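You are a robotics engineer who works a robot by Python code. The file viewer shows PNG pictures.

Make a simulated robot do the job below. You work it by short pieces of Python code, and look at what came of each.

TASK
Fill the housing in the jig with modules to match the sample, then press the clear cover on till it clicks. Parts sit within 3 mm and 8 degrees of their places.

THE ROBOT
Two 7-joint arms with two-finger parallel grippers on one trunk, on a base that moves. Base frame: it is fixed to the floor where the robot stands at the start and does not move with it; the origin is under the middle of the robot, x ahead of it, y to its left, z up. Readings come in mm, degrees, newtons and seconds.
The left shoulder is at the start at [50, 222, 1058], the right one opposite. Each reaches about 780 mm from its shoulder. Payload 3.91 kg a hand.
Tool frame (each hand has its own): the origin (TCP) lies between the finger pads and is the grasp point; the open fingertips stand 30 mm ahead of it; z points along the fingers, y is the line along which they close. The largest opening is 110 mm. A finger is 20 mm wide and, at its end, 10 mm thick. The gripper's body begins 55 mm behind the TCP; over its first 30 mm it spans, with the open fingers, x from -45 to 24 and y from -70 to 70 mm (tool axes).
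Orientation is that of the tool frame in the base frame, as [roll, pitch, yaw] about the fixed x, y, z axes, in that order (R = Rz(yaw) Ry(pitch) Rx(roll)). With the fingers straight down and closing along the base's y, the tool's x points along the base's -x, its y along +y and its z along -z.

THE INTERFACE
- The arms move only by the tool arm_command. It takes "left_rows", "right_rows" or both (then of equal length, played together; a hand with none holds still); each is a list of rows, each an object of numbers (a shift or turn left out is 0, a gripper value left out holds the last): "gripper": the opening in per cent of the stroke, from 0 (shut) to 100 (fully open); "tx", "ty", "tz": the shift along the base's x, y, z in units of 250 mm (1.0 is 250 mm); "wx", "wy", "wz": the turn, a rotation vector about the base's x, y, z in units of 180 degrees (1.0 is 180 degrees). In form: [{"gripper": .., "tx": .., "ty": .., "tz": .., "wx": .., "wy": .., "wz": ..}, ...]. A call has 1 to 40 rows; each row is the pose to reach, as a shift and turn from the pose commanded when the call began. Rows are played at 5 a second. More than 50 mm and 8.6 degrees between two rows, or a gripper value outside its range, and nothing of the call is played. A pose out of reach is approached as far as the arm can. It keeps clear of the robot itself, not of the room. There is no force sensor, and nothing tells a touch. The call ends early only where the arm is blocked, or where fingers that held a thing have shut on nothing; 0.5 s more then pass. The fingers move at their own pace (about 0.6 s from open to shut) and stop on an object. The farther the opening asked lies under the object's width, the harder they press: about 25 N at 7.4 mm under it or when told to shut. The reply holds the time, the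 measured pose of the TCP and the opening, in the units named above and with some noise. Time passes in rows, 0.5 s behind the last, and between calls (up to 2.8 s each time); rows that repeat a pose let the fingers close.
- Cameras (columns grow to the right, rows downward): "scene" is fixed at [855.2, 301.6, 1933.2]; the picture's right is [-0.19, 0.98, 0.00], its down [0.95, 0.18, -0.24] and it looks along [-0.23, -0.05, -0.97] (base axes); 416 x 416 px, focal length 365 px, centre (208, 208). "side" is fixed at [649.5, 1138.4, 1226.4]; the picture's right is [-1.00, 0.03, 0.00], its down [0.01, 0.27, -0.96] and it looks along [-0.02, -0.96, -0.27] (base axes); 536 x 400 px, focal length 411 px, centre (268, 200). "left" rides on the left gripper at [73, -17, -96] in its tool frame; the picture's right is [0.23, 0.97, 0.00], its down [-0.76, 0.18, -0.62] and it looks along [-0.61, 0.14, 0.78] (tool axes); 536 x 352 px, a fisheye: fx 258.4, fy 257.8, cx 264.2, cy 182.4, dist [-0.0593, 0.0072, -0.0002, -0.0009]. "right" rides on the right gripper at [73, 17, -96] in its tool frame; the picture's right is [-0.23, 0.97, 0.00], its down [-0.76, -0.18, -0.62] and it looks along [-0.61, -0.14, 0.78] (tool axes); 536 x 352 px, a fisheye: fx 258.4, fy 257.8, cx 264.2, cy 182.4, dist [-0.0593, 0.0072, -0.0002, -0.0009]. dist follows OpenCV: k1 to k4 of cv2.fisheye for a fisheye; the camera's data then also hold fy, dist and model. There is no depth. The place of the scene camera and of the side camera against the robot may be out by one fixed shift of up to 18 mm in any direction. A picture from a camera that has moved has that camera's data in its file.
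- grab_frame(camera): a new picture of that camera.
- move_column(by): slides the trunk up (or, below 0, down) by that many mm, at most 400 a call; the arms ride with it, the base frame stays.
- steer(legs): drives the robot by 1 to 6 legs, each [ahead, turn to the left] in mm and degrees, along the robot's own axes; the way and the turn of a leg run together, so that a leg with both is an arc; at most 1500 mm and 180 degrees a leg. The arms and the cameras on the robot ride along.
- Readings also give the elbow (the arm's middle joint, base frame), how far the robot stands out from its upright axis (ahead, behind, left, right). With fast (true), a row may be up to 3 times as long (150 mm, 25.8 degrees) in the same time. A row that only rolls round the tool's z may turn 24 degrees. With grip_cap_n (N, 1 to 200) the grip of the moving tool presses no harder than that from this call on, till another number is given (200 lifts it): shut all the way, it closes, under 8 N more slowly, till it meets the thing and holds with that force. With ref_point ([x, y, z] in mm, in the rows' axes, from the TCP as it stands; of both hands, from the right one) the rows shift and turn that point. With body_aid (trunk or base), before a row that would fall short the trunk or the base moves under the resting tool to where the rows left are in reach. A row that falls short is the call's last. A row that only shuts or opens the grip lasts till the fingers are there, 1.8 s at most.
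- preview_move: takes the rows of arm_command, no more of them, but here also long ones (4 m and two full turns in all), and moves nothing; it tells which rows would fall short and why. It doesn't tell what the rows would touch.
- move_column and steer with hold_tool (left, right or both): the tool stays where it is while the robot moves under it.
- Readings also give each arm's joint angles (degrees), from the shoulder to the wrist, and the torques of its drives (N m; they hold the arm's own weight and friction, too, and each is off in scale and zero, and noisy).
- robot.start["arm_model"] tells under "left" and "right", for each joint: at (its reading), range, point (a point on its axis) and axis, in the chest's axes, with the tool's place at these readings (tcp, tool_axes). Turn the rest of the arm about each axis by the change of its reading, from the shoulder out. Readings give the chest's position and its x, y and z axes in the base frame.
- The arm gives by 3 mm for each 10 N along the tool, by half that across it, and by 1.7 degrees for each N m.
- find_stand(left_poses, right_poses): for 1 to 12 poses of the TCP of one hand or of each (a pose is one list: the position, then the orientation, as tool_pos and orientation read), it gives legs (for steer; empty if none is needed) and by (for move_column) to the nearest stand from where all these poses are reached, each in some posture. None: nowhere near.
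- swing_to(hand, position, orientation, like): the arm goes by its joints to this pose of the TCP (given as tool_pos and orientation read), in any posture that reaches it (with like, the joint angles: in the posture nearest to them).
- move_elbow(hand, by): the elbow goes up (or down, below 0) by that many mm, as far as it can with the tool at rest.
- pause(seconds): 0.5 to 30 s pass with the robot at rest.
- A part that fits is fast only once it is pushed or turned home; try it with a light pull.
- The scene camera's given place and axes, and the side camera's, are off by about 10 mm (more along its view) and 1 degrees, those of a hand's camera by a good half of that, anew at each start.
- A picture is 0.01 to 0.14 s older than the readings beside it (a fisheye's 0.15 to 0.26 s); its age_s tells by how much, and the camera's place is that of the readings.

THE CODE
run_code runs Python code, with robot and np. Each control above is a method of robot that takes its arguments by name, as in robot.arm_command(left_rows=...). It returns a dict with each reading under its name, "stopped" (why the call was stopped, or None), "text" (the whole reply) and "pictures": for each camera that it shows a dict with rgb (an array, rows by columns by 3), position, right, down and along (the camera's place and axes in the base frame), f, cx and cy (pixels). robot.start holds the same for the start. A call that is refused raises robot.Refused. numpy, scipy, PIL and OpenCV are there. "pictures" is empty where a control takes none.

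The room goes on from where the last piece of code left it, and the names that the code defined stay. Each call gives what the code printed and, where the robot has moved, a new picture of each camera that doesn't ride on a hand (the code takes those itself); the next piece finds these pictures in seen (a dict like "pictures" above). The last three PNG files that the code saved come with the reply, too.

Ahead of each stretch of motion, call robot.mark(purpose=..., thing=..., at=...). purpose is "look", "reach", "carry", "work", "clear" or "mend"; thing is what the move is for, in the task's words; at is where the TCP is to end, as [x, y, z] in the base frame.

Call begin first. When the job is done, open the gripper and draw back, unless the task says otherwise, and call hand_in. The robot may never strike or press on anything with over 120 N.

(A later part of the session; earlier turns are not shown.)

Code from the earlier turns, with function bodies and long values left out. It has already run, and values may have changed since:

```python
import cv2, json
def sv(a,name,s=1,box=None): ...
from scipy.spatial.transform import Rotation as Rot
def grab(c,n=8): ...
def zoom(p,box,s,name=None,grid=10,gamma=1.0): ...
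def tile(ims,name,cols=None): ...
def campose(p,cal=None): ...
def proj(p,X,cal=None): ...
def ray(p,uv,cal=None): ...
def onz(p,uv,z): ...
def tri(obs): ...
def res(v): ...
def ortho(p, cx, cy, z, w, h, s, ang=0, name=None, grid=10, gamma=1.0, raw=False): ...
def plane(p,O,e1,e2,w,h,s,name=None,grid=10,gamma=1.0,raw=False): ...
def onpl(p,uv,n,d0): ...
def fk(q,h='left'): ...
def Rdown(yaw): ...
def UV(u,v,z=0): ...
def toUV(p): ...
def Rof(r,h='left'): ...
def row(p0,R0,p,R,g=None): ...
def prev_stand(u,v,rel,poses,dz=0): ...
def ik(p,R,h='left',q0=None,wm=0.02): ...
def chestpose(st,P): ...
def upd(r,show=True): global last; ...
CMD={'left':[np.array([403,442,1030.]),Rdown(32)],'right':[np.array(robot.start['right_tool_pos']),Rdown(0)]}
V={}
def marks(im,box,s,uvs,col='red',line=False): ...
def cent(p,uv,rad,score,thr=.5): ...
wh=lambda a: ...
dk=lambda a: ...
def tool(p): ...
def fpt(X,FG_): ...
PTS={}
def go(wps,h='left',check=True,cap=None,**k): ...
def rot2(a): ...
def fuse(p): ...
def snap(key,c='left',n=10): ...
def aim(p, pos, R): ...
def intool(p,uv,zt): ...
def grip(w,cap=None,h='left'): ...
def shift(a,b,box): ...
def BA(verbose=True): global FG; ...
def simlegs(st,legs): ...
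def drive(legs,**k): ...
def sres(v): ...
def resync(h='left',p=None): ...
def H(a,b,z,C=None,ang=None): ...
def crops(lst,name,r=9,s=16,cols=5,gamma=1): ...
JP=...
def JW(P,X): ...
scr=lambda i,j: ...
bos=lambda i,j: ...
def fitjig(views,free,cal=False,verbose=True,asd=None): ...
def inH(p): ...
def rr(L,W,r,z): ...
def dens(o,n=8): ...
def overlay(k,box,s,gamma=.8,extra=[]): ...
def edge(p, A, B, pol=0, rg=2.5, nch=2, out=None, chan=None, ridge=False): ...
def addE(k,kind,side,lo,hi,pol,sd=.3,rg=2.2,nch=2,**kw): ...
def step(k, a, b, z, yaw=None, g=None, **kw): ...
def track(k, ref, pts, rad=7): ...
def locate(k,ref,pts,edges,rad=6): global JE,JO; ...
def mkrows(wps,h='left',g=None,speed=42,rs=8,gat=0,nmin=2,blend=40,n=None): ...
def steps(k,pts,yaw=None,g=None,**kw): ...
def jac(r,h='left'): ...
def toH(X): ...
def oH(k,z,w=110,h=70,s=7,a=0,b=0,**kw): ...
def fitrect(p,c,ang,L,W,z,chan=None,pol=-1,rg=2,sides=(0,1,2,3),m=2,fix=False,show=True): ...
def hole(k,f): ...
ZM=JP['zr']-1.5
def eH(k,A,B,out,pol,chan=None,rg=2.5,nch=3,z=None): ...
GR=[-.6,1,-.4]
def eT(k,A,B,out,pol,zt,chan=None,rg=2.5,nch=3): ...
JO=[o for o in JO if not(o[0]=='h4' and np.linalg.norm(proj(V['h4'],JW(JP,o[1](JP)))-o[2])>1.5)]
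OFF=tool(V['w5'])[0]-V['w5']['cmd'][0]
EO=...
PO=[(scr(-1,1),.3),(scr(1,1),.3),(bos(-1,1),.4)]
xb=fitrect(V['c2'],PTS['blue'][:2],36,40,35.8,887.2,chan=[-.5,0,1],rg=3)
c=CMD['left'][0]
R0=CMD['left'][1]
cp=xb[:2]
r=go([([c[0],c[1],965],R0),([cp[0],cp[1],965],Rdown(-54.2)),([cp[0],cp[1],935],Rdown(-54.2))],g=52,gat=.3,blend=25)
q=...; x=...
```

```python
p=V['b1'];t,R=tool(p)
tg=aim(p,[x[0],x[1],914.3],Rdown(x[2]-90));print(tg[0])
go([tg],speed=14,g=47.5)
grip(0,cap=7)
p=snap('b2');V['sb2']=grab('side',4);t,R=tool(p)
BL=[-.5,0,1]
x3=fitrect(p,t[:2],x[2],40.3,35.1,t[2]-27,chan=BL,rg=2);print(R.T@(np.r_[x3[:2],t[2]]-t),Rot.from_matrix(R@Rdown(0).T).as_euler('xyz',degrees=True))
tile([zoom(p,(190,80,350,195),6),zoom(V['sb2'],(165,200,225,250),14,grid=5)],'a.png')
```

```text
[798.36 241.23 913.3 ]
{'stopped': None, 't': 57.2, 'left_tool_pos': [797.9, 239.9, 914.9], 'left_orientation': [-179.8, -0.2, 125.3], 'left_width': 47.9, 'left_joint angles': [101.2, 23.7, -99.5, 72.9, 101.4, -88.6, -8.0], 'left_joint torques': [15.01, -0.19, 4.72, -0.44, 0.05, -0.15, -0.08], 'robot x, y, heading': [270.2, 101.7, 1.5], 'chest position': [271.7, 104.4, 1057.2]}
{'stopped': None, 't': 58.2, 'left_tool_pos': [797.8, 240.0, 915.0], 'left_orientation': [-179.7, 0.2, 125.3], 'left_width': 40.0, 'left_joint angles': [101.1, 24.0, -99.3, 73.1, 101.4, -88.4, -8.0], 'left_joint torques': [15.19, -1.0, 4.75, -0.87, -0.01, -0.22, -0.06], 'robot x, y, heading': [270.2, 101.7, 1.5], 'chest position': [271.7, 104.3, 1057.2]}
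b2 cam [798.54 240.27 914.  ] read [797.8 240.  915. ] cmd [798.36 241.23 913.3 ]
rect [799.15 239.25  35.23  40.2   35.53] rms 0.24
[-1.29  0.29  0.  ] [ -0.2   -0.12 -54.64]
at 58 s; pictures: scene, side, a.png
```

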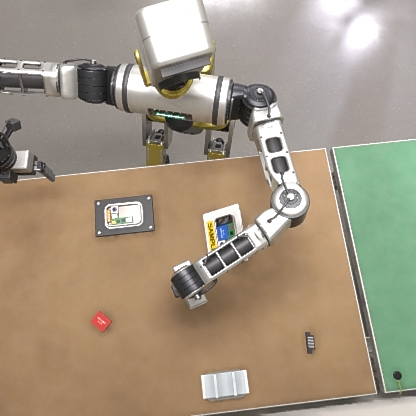

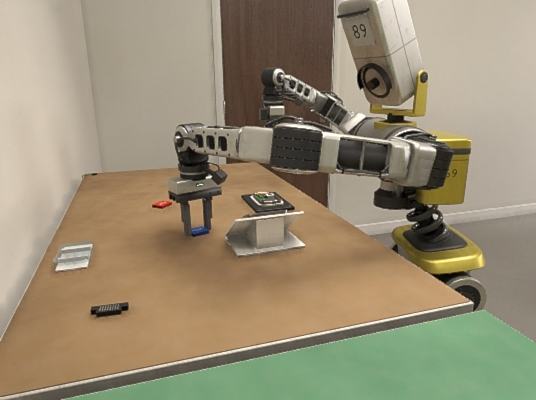

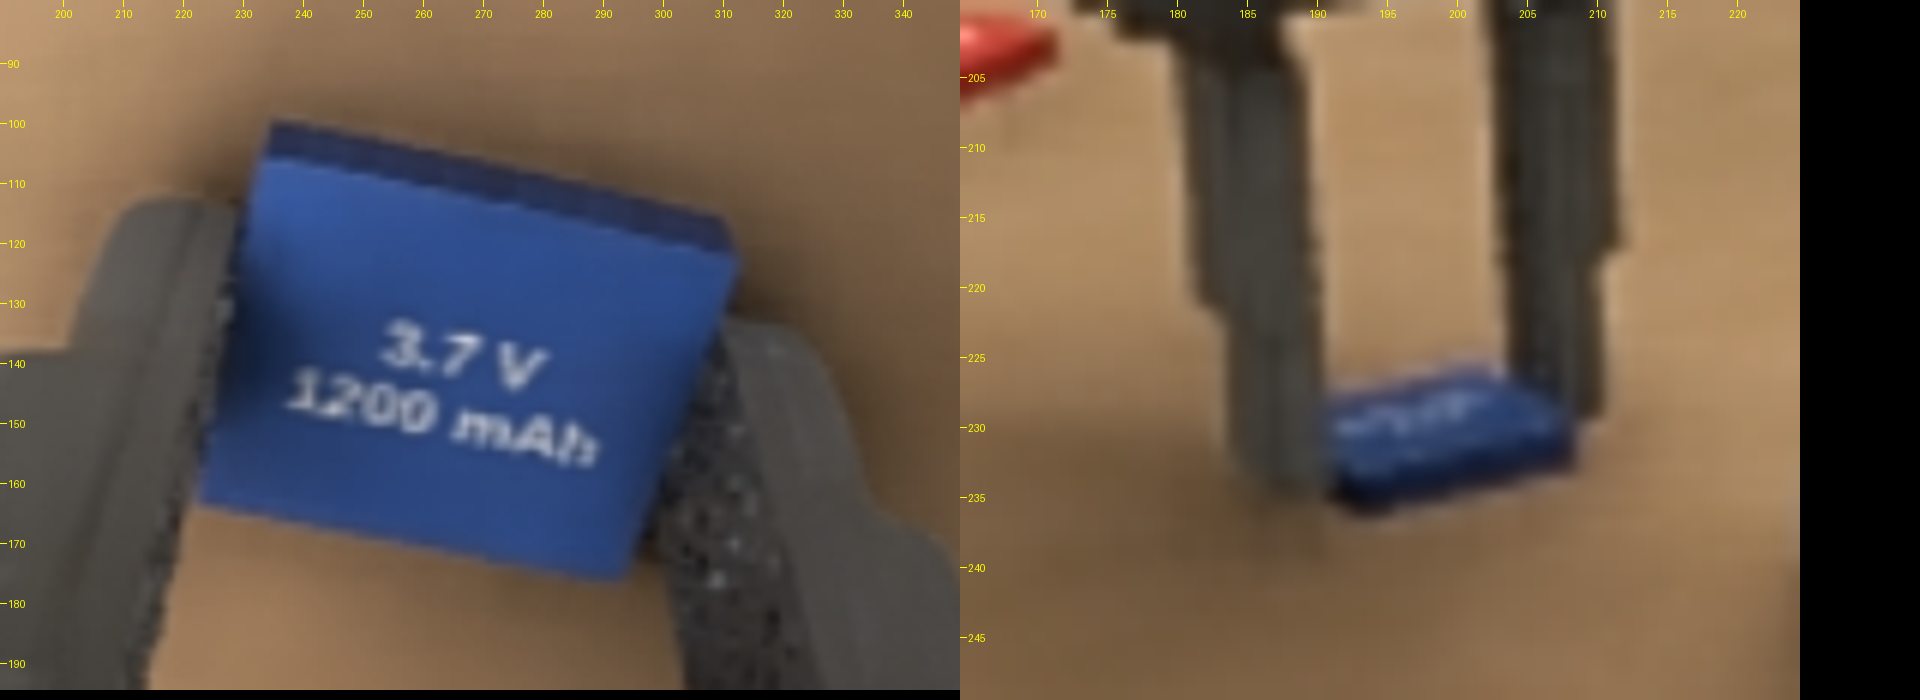

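```python
tg=JW(JP,[-8.4,-8.7,938.5])-OFF;Rt=Rdown(JP['ang']-90.15)
c=CMD['left'][0];R0=CMD['left'][1]
robot.mark(purpose='carry',thing='blue battery module',at=[float(v) for v in JW(JP,[-3.5,-8.7,930])])
go([([c[0],c[1],965],Rot.from_euler('z',-10,degrees=True).as_matrix()@R0),([tg[0],tg[1],970],Rot.from_euler('z',12,degrees=True).as_matrix()@Rt),(tg,Rt)],blend=25)
p=snap('b3');q=snap('r15','right')
EB=[('out','+b',-30,35,-1),('plate','-a',-10,50,1),('plate','+a',5,50,1),('in','+a',0,18,1,.6),('in','-a',0,18,1)]
PB=[(scr(-1,1),.3),(scr(1,1),.3),(bos(-1,1),.4)]
locate('b3','w4',PB,EB,rad=5)
overlay('b3',(110,0,450,210),5).save('a.png');oH('b3',899,s=10).save('b.png')
```

```text
{'stopped': None, 't': 61.9, 'left_tool_pos': [624.3, 12.3, 938.5], 'left_orientation': [-179.9, -0.1, 16.9], 'left_width': 39.8, 'left_joint angles': [102.2, -2.9, -89.0, 88.6, 102.2, -90.8, -73.0], 'left_joint torques': [12.18, 1.52, 5.09, -0.31, 0.01, -0.14, -0.03], 'robot x, y, heading': [270.2, 101.7, 1.5], 'chest position': [271.8, 104.4, 1058.0]}
b3 cam [622.05  13.04 938.88] read [624.3  12.3 938.5] cmd [623.91  12.93 937.69]
r15 cam [ 610.97 -226.72 1041.19] read [ 609.8 -226.  1040.9] cmd [ 610.31 -226.17 1040.91]
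track [0.4  0.55 0.  ] 0.92
track [-0.35  0.6   0.  ] 0.96
track [-2.2 -5.1  0. ] 0.51
 rms 5.77
b3 [ 1.32 -0.52  0.29  0.17  0.02  0.01] (-0.1,0.5) (0.1,0.3) (6.4,-8.5)
     out+b[-0.1  0.2] plate-a[0.4 0.6] plate+a[-0.1  0.1] in+a[0.5 0.6] in-a[-0.1 -0.3]
b3 (array([ -8.67,  -9.32, 938.89]), array([ -0.2 ,   0.04, -90.04]))
at 62 s; pictures: scene, side, a.png, b.png
```

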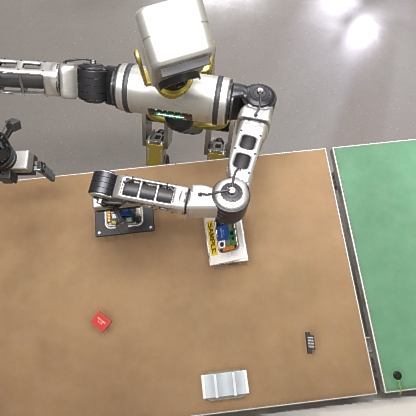

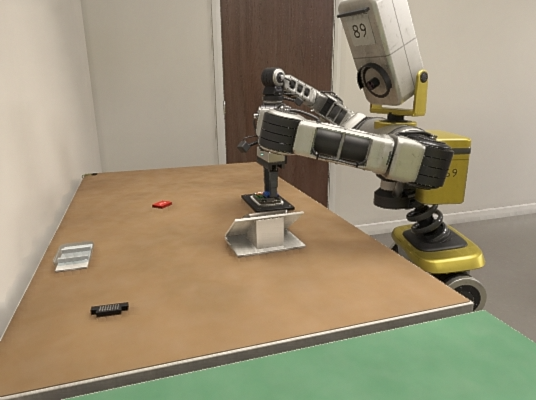

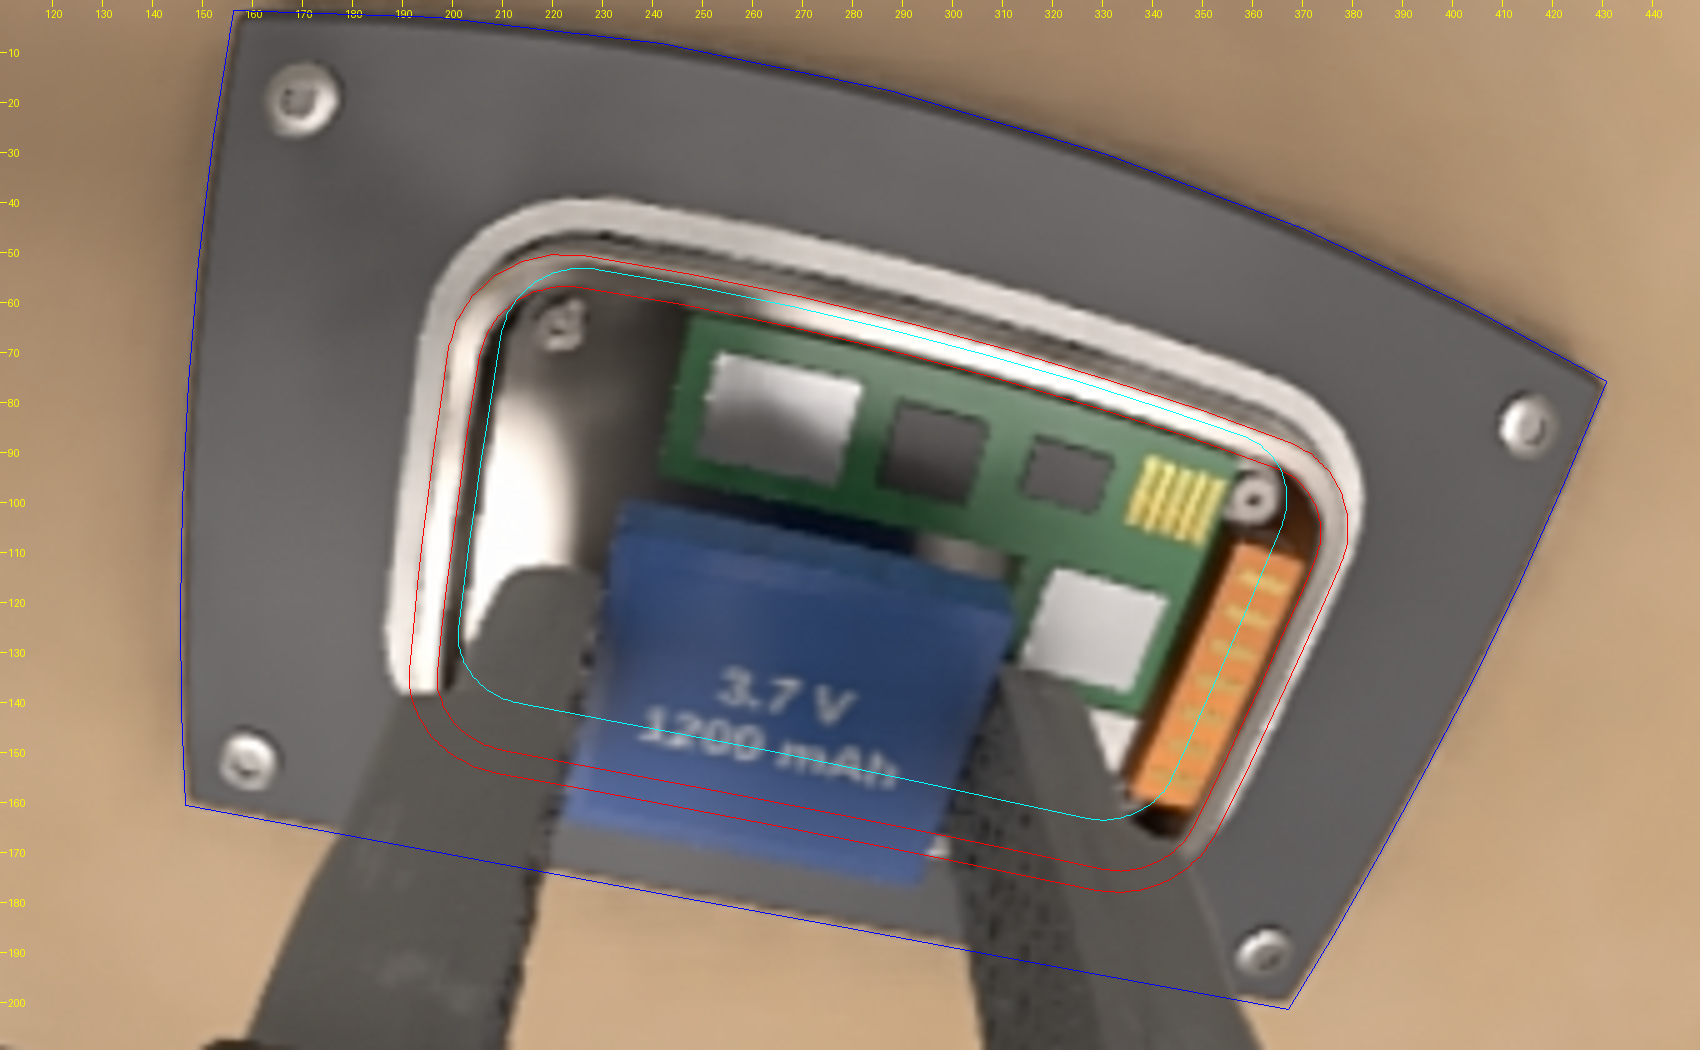

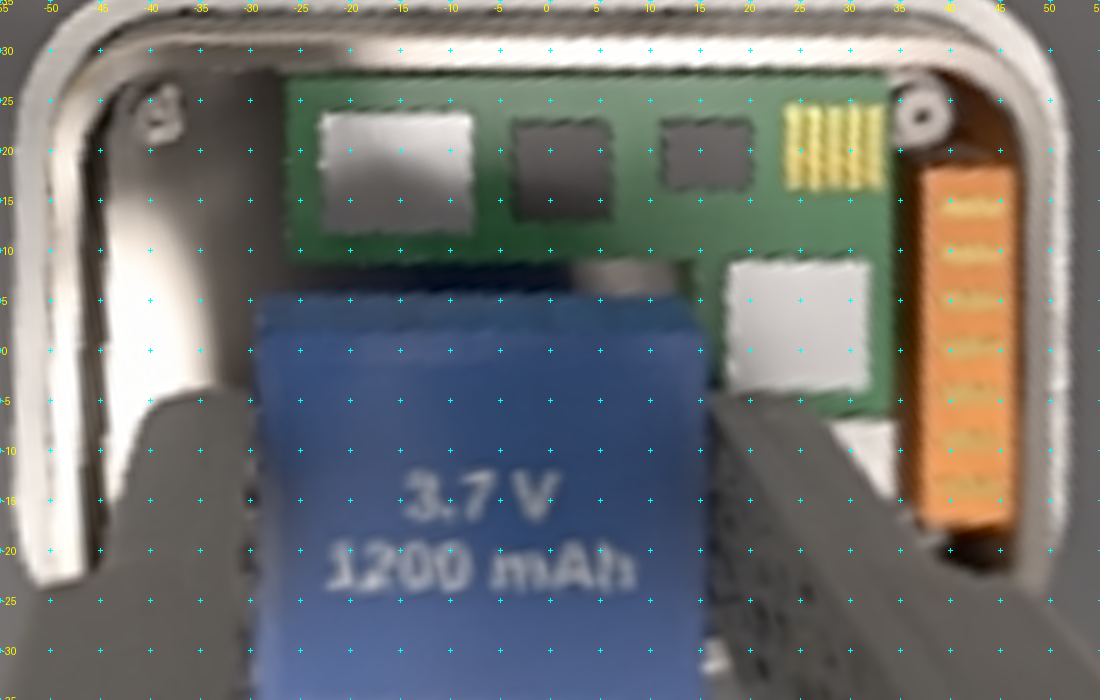

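```python
def track(k,ref,pts,rad=7):
    for f,sd in pts:
        X=JW(JP,f(JP)); s=4
        A=ortho(V[ref],*X,2*rad,2*rad,s,JP['ang'],raw=True).mean(2).astype(np.float32);B=ortho(V[k],*X,2*rad+10,2*rad+10,s,JP['ang'],raw=True).mean(2).astype(np.float32)
        m=cv2.matchTemplate(B,A,cv2.TM_CCOEFF_NORMED);m=cv2.resize(m,None,fx=5,fy=5,interpolation=cv2.INTER_CUBIC);j,i=np.unravel_index(m.argmax(),m.shape)
        d=np.array([((i+.5)/5-.5)/s-5,-(((j+.5)/5-.5)/s-5),0]); print('track',d[:2],m.max().round(2),end='; ')
        if m.max()>.75: JO.append((k,f,proj(V[k],JW(JP,np.array(f(JP))+d)),sd))
    print()
locate('b3','w4',PB[:2]+[(scr(-1,-1),.3)],EB,rad=5)
JO.append(('b3',scr(1,-1),(362,189.6),.5));JO.append(('b3',bos(1,1),hole('b3',bos(1,1)),.3));addE('b3','plate','-b',-30,15,1);addE('b3','in','+b',-10,30,1)
fitjig(['b3'],[]);print(inH(V['b3']))
print('green inner',eH('b3',(-24,8.8),(12,8.8),(0,-1),-1,GR)[:,1],'foot',eH('b3',(14.4,6),(14.4,8),(-1,0),-1,GR,nch=1)[:,0],'end',eH('b3',(34,-4),(34,14),(1,0),-1,GR)[:,0],'orange',eH('b3',(37,-14),(37,14),(-1,0),-1)[:,0])
for k in('b2','b3'): print(k,'near top',eT(k,(16.4,-17),(16.4,17),(1,0),-1,27,[0,0,1])[:,0],'near bottom',eT(k,(16.4,-17),(16.4,17),(1,0),-1,34.3,BL)[:,0],'far top',eT(k,(-19,-17),(-19,17),(-1,0),-1,27,[-1,0,1])[:,0])
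```

```text
track [-0.05  0.3 ] 0.92; track [-0.15  0.2 ] 0.96; track [-0.4  0.6] 0.97; 
 rms 0.89
b3 [ 1.27 -0.41  0.31  0.15  0.08  0.19] (0.2,-0.0) (0.0,0.6) (0.3,0.3)
     out+b[0.2 0.3] plate-a[0.4 0.5] plate+a[0.  0.1] in+a[0.6 0.7] in-a[-0.  -0.3]
b3 (array([ -8.56,  -9.39, 938.99]), array([ -0.2 ,  -0.02, -89.86]))
 rms 1.02
b3 [ 1.27 -0.45  0.37  0.11  0.13  0.1 ] (0.2,-0.2) (0.0,0.1) (0.5,0.1) (0.6,0.6) (0.1,0.4)
     out+b[0.5 0.7] plate-a[0.4 0.5] plate+a[0.2 0.3] in+a[0.7 0.8] in-a[-0.  -0.3] plate-b[ 0.  -0.1] in+b[-0.3 -0.4]
(array([ -8.6 ,  -9.52, 939.14]), array([ -0.17,  -0.08, -89.95]))
green inner [8.34 8.39 8.56] foot [14.69] end [34.65 34.64 34.56] orange [37.61 37.59 37.64]
b2 near top [16.51 16.56 16.51] near bottom [16.34 16.46 16.63] far top [-18.86 -18.93 -19.  ]
b3 near top [16.29 16.51 16.29] near bottom [17.01 17.07 17.08] far top [-18.93 -18.93 -19.  ]
at 62 s; pictures: none, as the robot has not moved
```

```python
steps('b3',[(-8.6,-8.75,936.3),(-8.6,-8.75,930.8)],speed=4)
p=snap('b4');q=snap('r16','right')
PB=[(scr(-1,1),.3),(scr(1,1),.3),(scr(-1,-1),.3),(bos(1,1),.4)]
EB2=EB+[('plate','-b',-30,10,1)]
locate('b4','b3',PB,EB2,rad=5)
print(shift(V['b3'],V['b4'],(235,130,295,160)))
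zoom(p,(180,60,380,200),7,'a.png',gamma=.6);zoom(q,(415,85,495,145),10,'b.png',gamma=.7)
```

```text
{'stopped': None, 't': 63.4, 'left_tool_pos': [624.6, 12.8, 932.8], 'left_orientation': [180.0, -0.2, 16.9], 'left_width': 39.9, 'left_joint angles': [101.6, -2.8, -89.5, 88.8, 101.4, -90.2, -72.9], 'left_joint torques': [10.32, 0.93, 3.74, -0.49, -0.11, -0.11, -0.09], 'robot x, y, heading': [270.2, 101.7, 1.5], 'chest position': [271.5, 104.4, 1058.0]}
b4 cam [624.24  13.15 931.62] read [624.6  12.8 932.8] cmd [624.65  13.16 929.36]
r16 cam [ 610.69 -226.82 1041.11] read [ 609.5 -226.  1040.9] cmd [ 610.31 -226.17 1040.91]
track [ 0.55 -0.  ] 0.97; track [ 0.1 -0.3] 0.99; track [ 0.3 -0.1] 0.98; track [ 0.3 -0.1] 0.96; 
 rms 0.84
b4 [1.21 0.04 0.63 0.14 0.05 0.23] (-0.0,0.3) (0.1,0.4) (0.0,-0.0) (-0.1,0.4)
     out+b[0.3 0.4] plate-a[0.3 0.5] plate+a[-0.   0.1] in+a[0.7 0.7] in-a[-0.3 -0.5] plate-b[-0. -0.]
b4 (array([ -8.87,  -7.98, 932.8 ]), array([ -0.12,   0.09, -89.82]))
(array([-0.08,  0.69], dtype=float32), 0.9665979054387912)
at 63 s; pictures: scene, side, a.png, b.png
```

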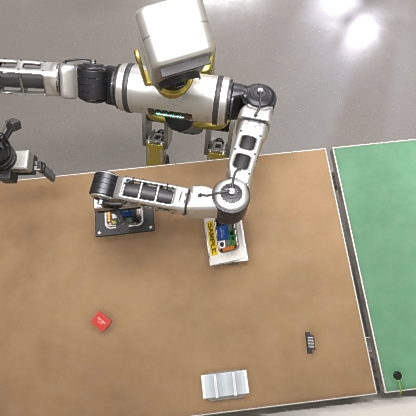

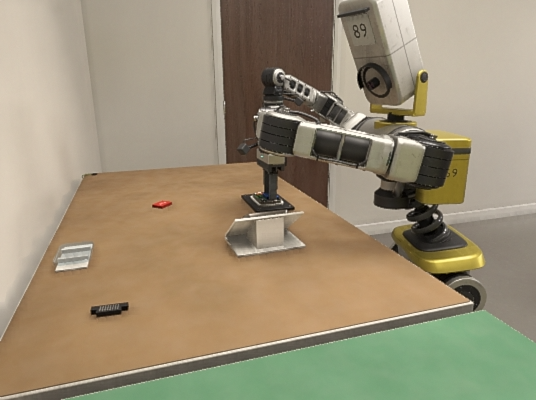

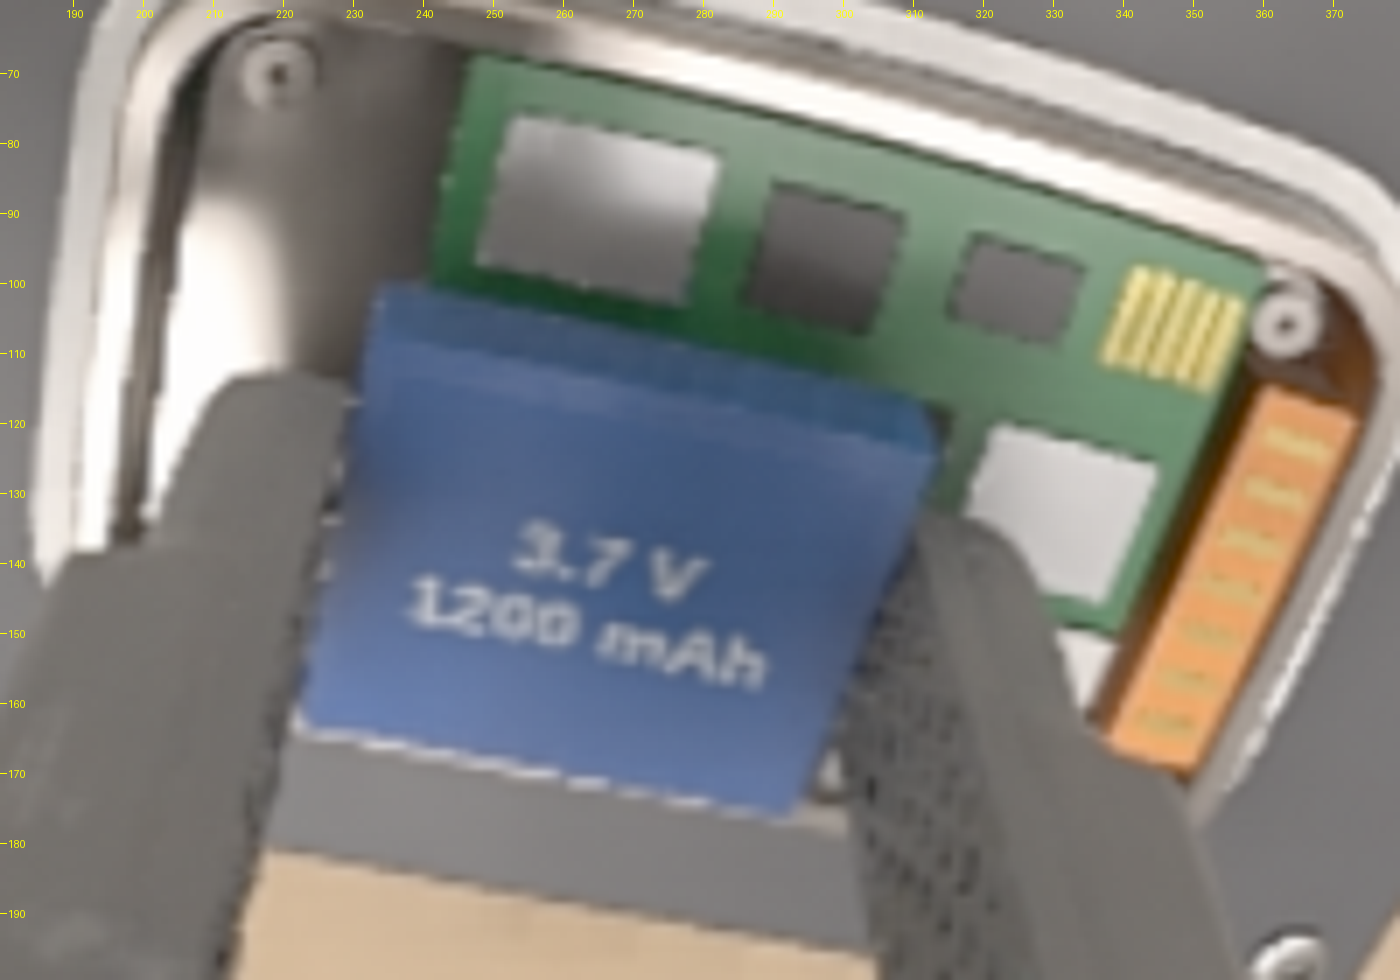

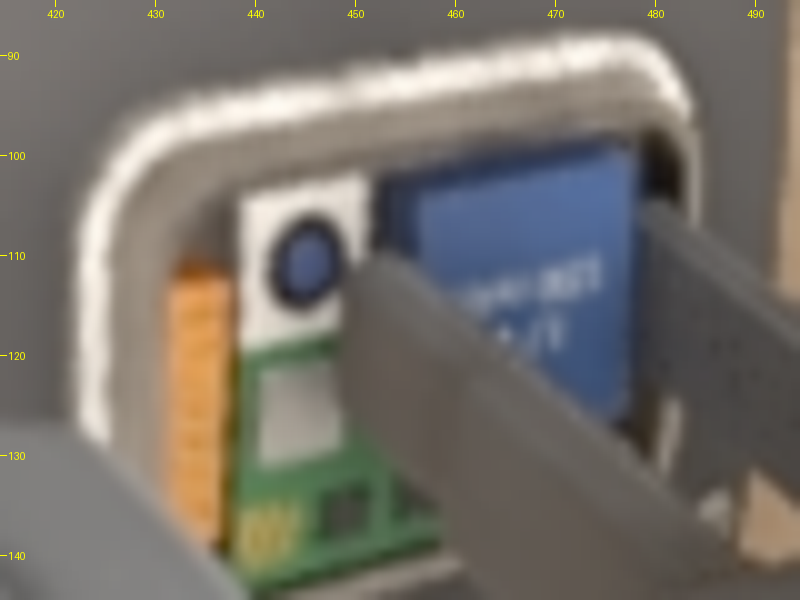

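```python
def bluepose(k):
    a=eT(k,(16,-17),(16,17),(1,0),-1,27,[0,0,1],rg=2.5);b=eT(k,(-19,-17),(-19,17),(-1,0),-1,27,[-1,0,1])
    c=eT(k,(16.4,-12),(16.4,15),(1,0),-1,34.3,[0,-1,1])
    print(k,'near top',a[:,0],'far top',b[:,0],'near bottom',c[:,0])
for k in('b3','b4'):bluepose(k)
print('green inner',eH('b4',(-24,8.5),(10,8.5),(0,-1),-1,[0,1,-1])[:,1],eH('b4',(12.5,8.5),(14,8.5),(0,-1),-1,GR,nch=1)[:,1])
for k in ('b3','b4'):
    p=V[k];print(toH(onz(p,[cent(p,proj(p,JW(JP,[24.7,2.7,899])),20,wh)[0],cent(p,proj(p,JW(JP,[15.5,19.8,899])),11,lambda a:a[...,0]-a[...,1])[0]],899.1)))
tile([oH('b3',ZM,70,40,11,-5,5,gamma=.55),oH('b4',ZM,70,40,11,-5,5,gamma=.55)],'a.png')
```

```text
b3 near top [16.32 16.54 16.27] far top [-18.93 -18.93 -19.  ] near bottom [17.07 16.96 16.97]
b4 near top [15.52 15.51 15.56] far top [-18.32 -18.38 -18.45] near bottom [16.74 16.68 16.68]
green inner [8.83 8.84 8.9 ] [8.79]
[[ 25.02   2.41 899.1 ]
 [ 15.6   19.3  899.1 ]]
[[ 25.51   3.29 899.1 ]
 [ 15.49  19.41 899.1 ]]
at 63 s; pictures: a.png
```

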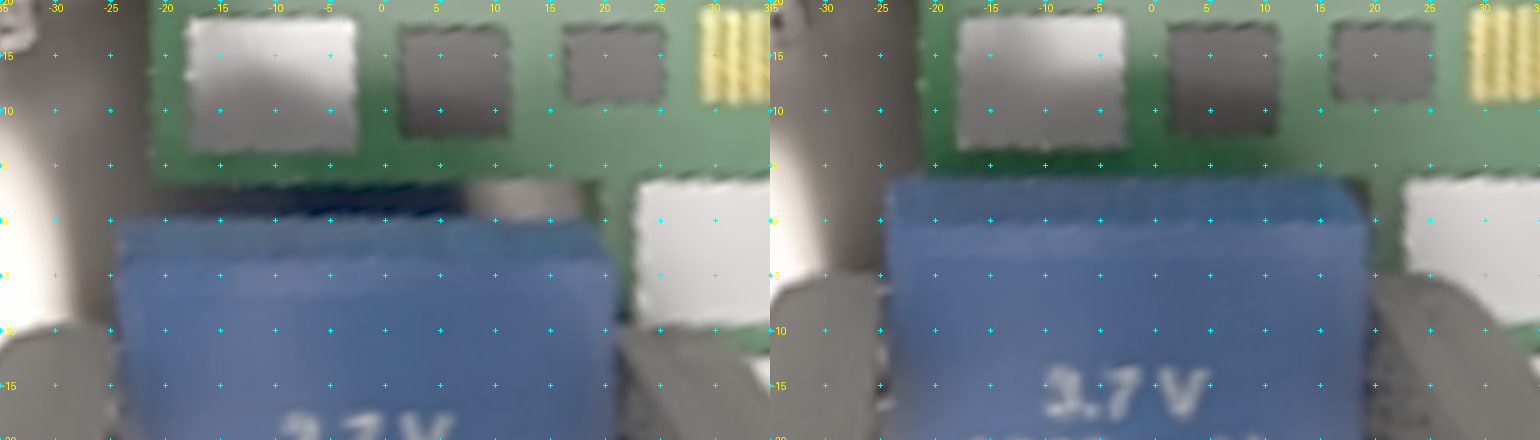

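```python
robot.mark(purpose='mend',thing='blue battery module',at=[float(v) for v in JW(JP,[-8.6,-9.2,930])])
def rel(pts,**kw):
    c,R=CMD['left'];return go([(c+np.r_[rot2(JP['ang'])@[a,b],z],R) for a,b,z in pts],**{**dict(speed=3,nmin=4,blend=.6),**kw})
rel([(0,-.1,2.6),(0,-1.3,2.6),(0,-1.2,.3)],speed=2.2)
p=snap('b5');q=snap('r17','right')
locate('b5','b4',PB,EB2,rad=5);bluepose('b5')
zoom(p,(180,60,380,200),7,'a.png',gamma=.6);zoom(q,(415,85,495,145),10,'b.png',gamma=.7)
```

```text
{'stopped': None, 't': 64.9, 'left_tool_pos': [624.0, 13.6, 930.4], 'left_orientation': [179.9, 0.0, 17.0], 'left_width': 40.2, 'left_joint angles': [101.3, -2.8, -89.5, 89.1, 101.3, -90.1, -72.7], 'left_joint torques': [11.36, 1.3, 4.66, -0.05, -0.02, -0.08, -0.07], 'robot x, y, heading': [270.2, 101.7, 1.5], 'chest position': [271.6, 104.4, 1058.0]}
b5 cam [622.78  12.52 931.17] read [624.   13.6 930.4] cmd [623.5   12.81 929.66]
r17 cam [ 610.89 -226.72 1041.31] read [ 609.7 -226.  1041.1] cmd [ 610.31 -226.17 1040.91]
track [-0.35  0.15] 0.96; track [0.4  0.35] 0.99; track [-0.15 -0.1 ] 1.0; track [ 0.3 -0.1] 0.97; 
 rms 0.82
b5 [ 1.47 -0.13 -0.01  0.17  0.21  0.21] (0.1,0.2) (-0.1,0.4) (-0.0,0.0) (-0.0,-0.1)
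     out+b[0.2 0.4] plate-a[0.2 0.4] plate+a[-0.   0.1] in+a[0.7 0.8] in-a[-0.3 -0.4] plate-b[-0.1 -0.2]
b5 (array([ -9.15,  -8.99, 930.91]), array([ -0.18,  -0.19, -89.79]))
b5 near top [15.2  15.24 15.12] far top [-18.18 -18.18 -18.38] near bottom [16.9  16.96 16.86]
at 65 s; pictures: scene, side, a.png, b.png
```

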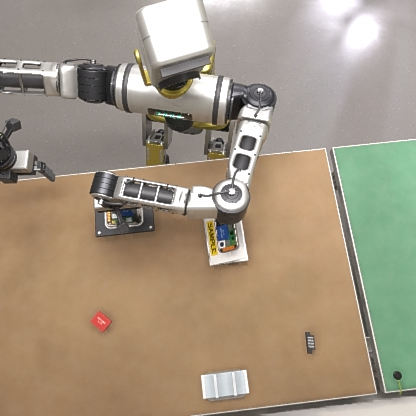

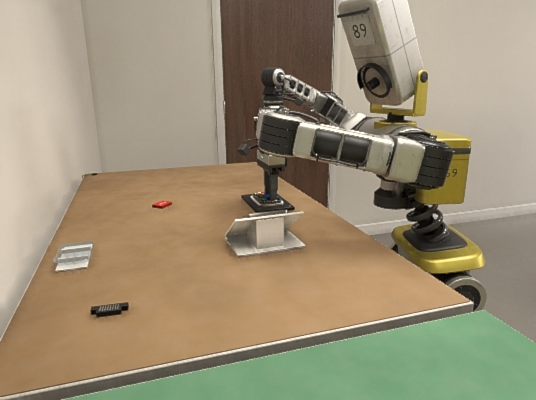

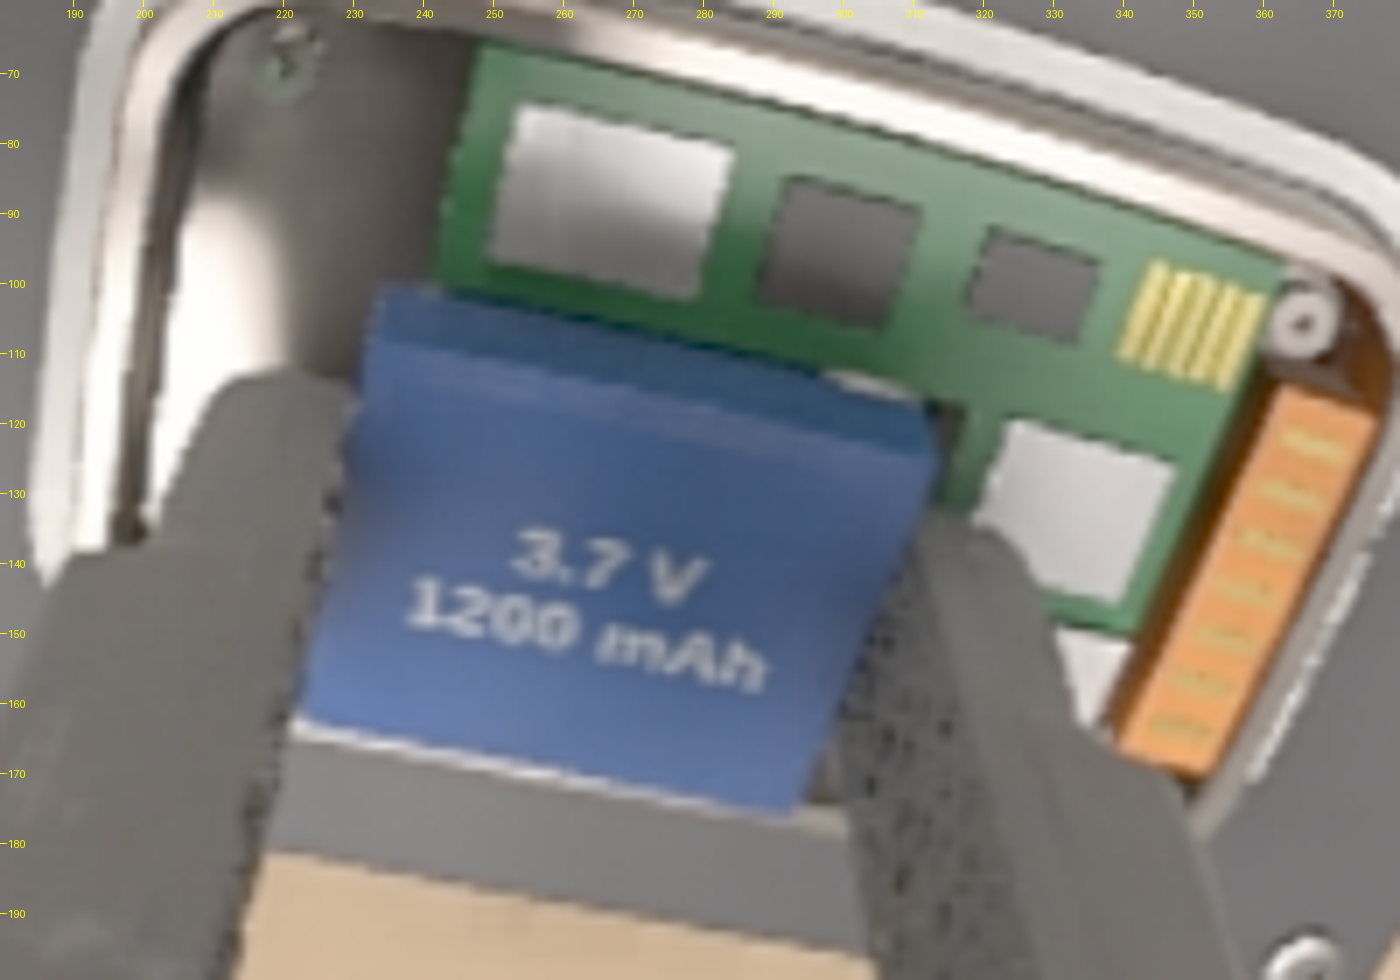

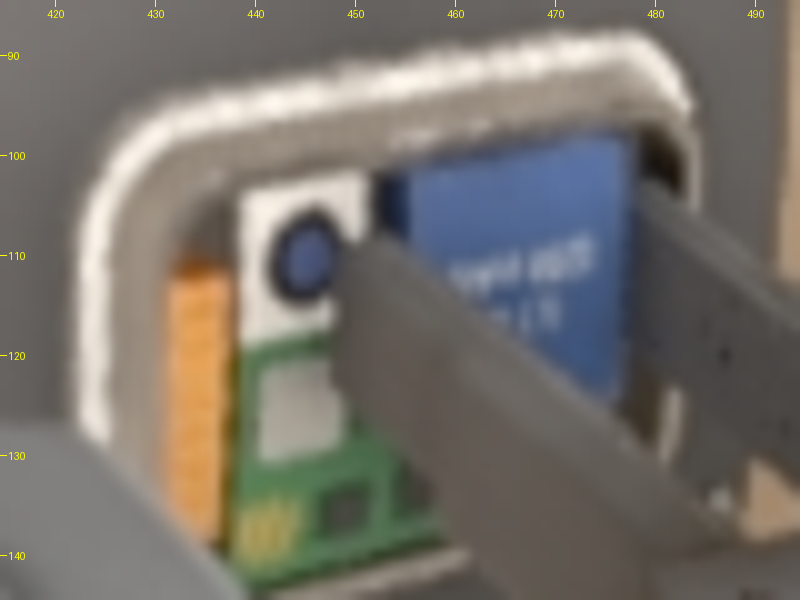

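```python
robot.mark(purpose='work',thing='blue battery module',at=[float(v) for v in JW(JP,[-3.1,-9,930.5])])
rel([(6.1,0,.1)],speed=2.2)
p=snap('b6');q=snap('r18','right');q['adj']=V['r3']['adj'].copy()
locate('b6','b5',PB[:3],EB2[:3]+[('plate','-b',-25,15,1)],rad=5);bluepose('b6')
oH('b6',ZM,s=11,gamma=.6).save('a.png');oH('r18',ZM).save('b.png')
```

```text
{'stopped': None, 't': 66.6, 'left_tool_pos': [625.2, 6.6, 932.5], 'left_orientation': [-180.0, 0.0, 17.0], 'left_width': 40.2, 'left_joint angles': [101.3, -4.0, -89.5, 87.4, 101.3, -90.3, -73.1], 'left_joint torques': [11.94, 0.77, 5.14, -0.32, 0.04, -0.04, -0.07], 'robot x, y, heading': [270.2, 101.7, 1.5], 'chest position': [271.8, 104.4, 1058.0]}
b6 cam [622.93   7.62 930.87] read [625.2   6.6 932.5] cmd [625.27   6.98 929.76]
r18 cam [ 610.97 -226.72 1041.19] read [ 609.8 -226.  1040.9] cmd [ 610.31 -226.17 1040.91]
track [-0.65 -0.8 ] 0.99; track [ 0.3 -0.9] 0.99; track [-0.8 -1.4] 0.99; 
 rms 0.84
b6 [ 2.39  0.31 -0.77  0.05  0.21  0.34] (0.2,0.2) (-0.2,0.4) (0.2,0.1)
     out+b[0.2 0.6] plate-a[0.1 0.1] plate+a[0.1 0.1] plate-b[-0.2 -0.2]
b6 (array([ -3.05,  -9.09, 931.12]), array([ -0.1 ,  -0.23, -89.69]))
b6 near top [15.2  15.24 15.12] far top [-18.18 -18.18 -18.38] near bottom [16.85 16.91 16.86]
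at 67 s; pictures: scene, side, a.png, b.png
```

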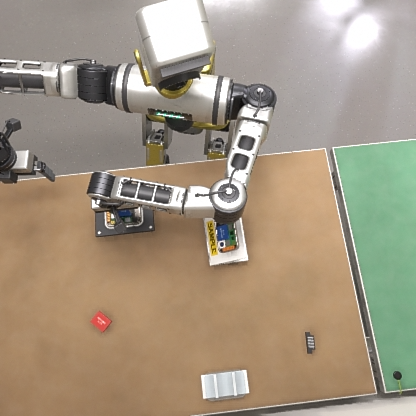

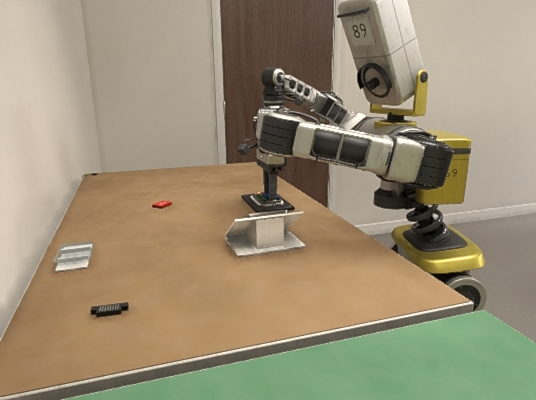

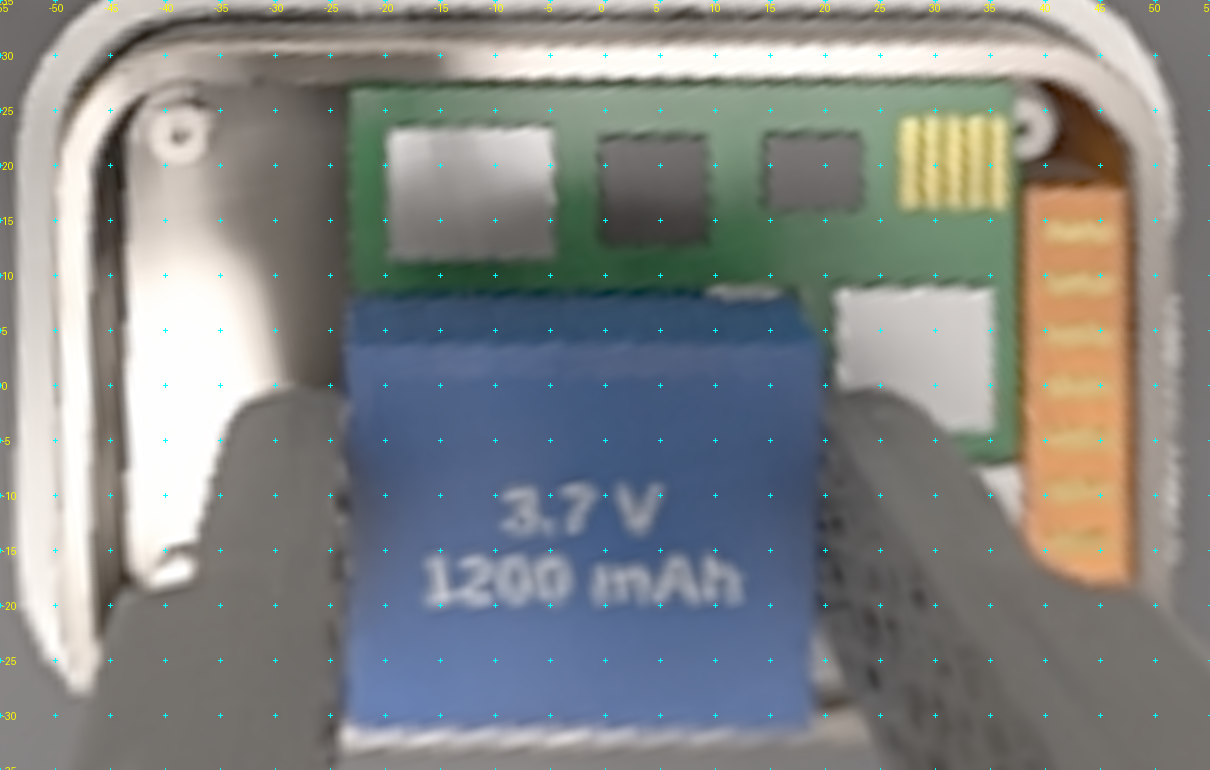

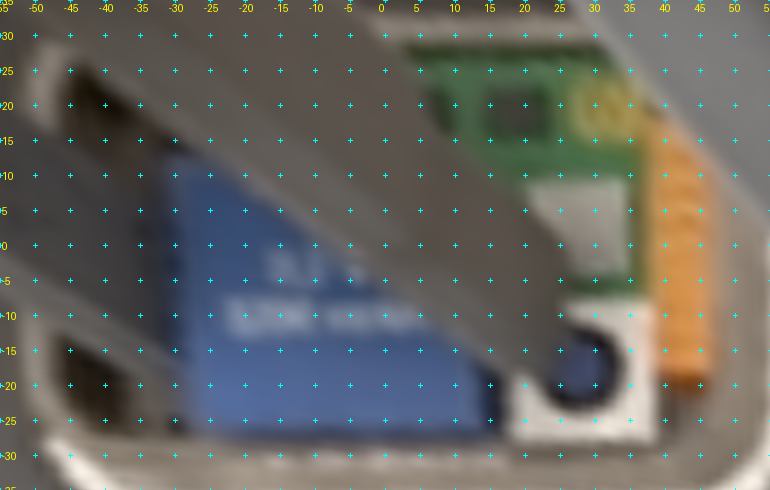

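```python
robot.mark(purpose='clear',thing='blue battery module',at=[float(v) for v in CMD['left'][0]+[0,0,70]])
grip(45.5)
p=snap('b7');q=snap('r19','right');q['adj']=V['r3']['adj'].copy()
locate('b7','b6',PB[:3],EB2[:3]+[('plate','-b',-25,15,1)],rad=5)
oH('b7',ZM,s=11,gamma=.6).save('a.png');oH('r19',ZM).save('b.png')
cvc=onz(V['scene'],(225,385),900);print(cvc)
tile([ortho(V['scene'],*cvc,150,110,5,107),zoom(V['side'],(45,232,105,280),12,grid=5),zoom(V['o1'],(380,0,536,220),3)],'c.png',2)
```

```text
{'stopped': None, 't': 67.2, 'left_tool_pos': [625.1, 6.6, 932.5], 'left_orientation': [-180.0, 0.0, 17.0], 'left_width': 45.9, 'left_joint angles': [101.3, -4.0, -89.5, 87.5, 101.3, -90.3, -73.1], 'left_joint torques': [11.92, 0.96, 5.01, -0.48, 0.01, -0.18, -0.09], 'robot x, y, heading': [270.2, 101.6, 1.5], 'chest position': [271.7, 104.3, 1058.0]}
b7 cam [622.93   7.61 930.87] read [625.1   6.6 932.5] cmd [625.27   6.98 929.76]
r19 cam [ 610.97 -226.81 1041.19] read [ 609.8 -226.1 1040.9] cmd [ 610.31 -226.17 1040.91]
track [-0.15 -0.  ] 1.0; track [-0.1  -0.05] 1.0; track [-0.1  -0.05] 1.0; 
 rms 0.66
b7 [ 2.42  0.35 -0.74  0.02  0.19  0.38] (0.1,0.1) (-0.1,0.1) (-0.0,-0.0)
     out+b[0.  0.4] plate-a[-0.1  0. ] plate+a[0.2 0.1] plate-b[-0.2 -0.2]
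b7 (array([ -2.98,  -9.06, 931.15]), array([ -0.06,  -0.22, -89.65]))
[1027.09  374.36  900.  ]
at 67 s; pictures: scene, side, a.png, b.png, c.png
```

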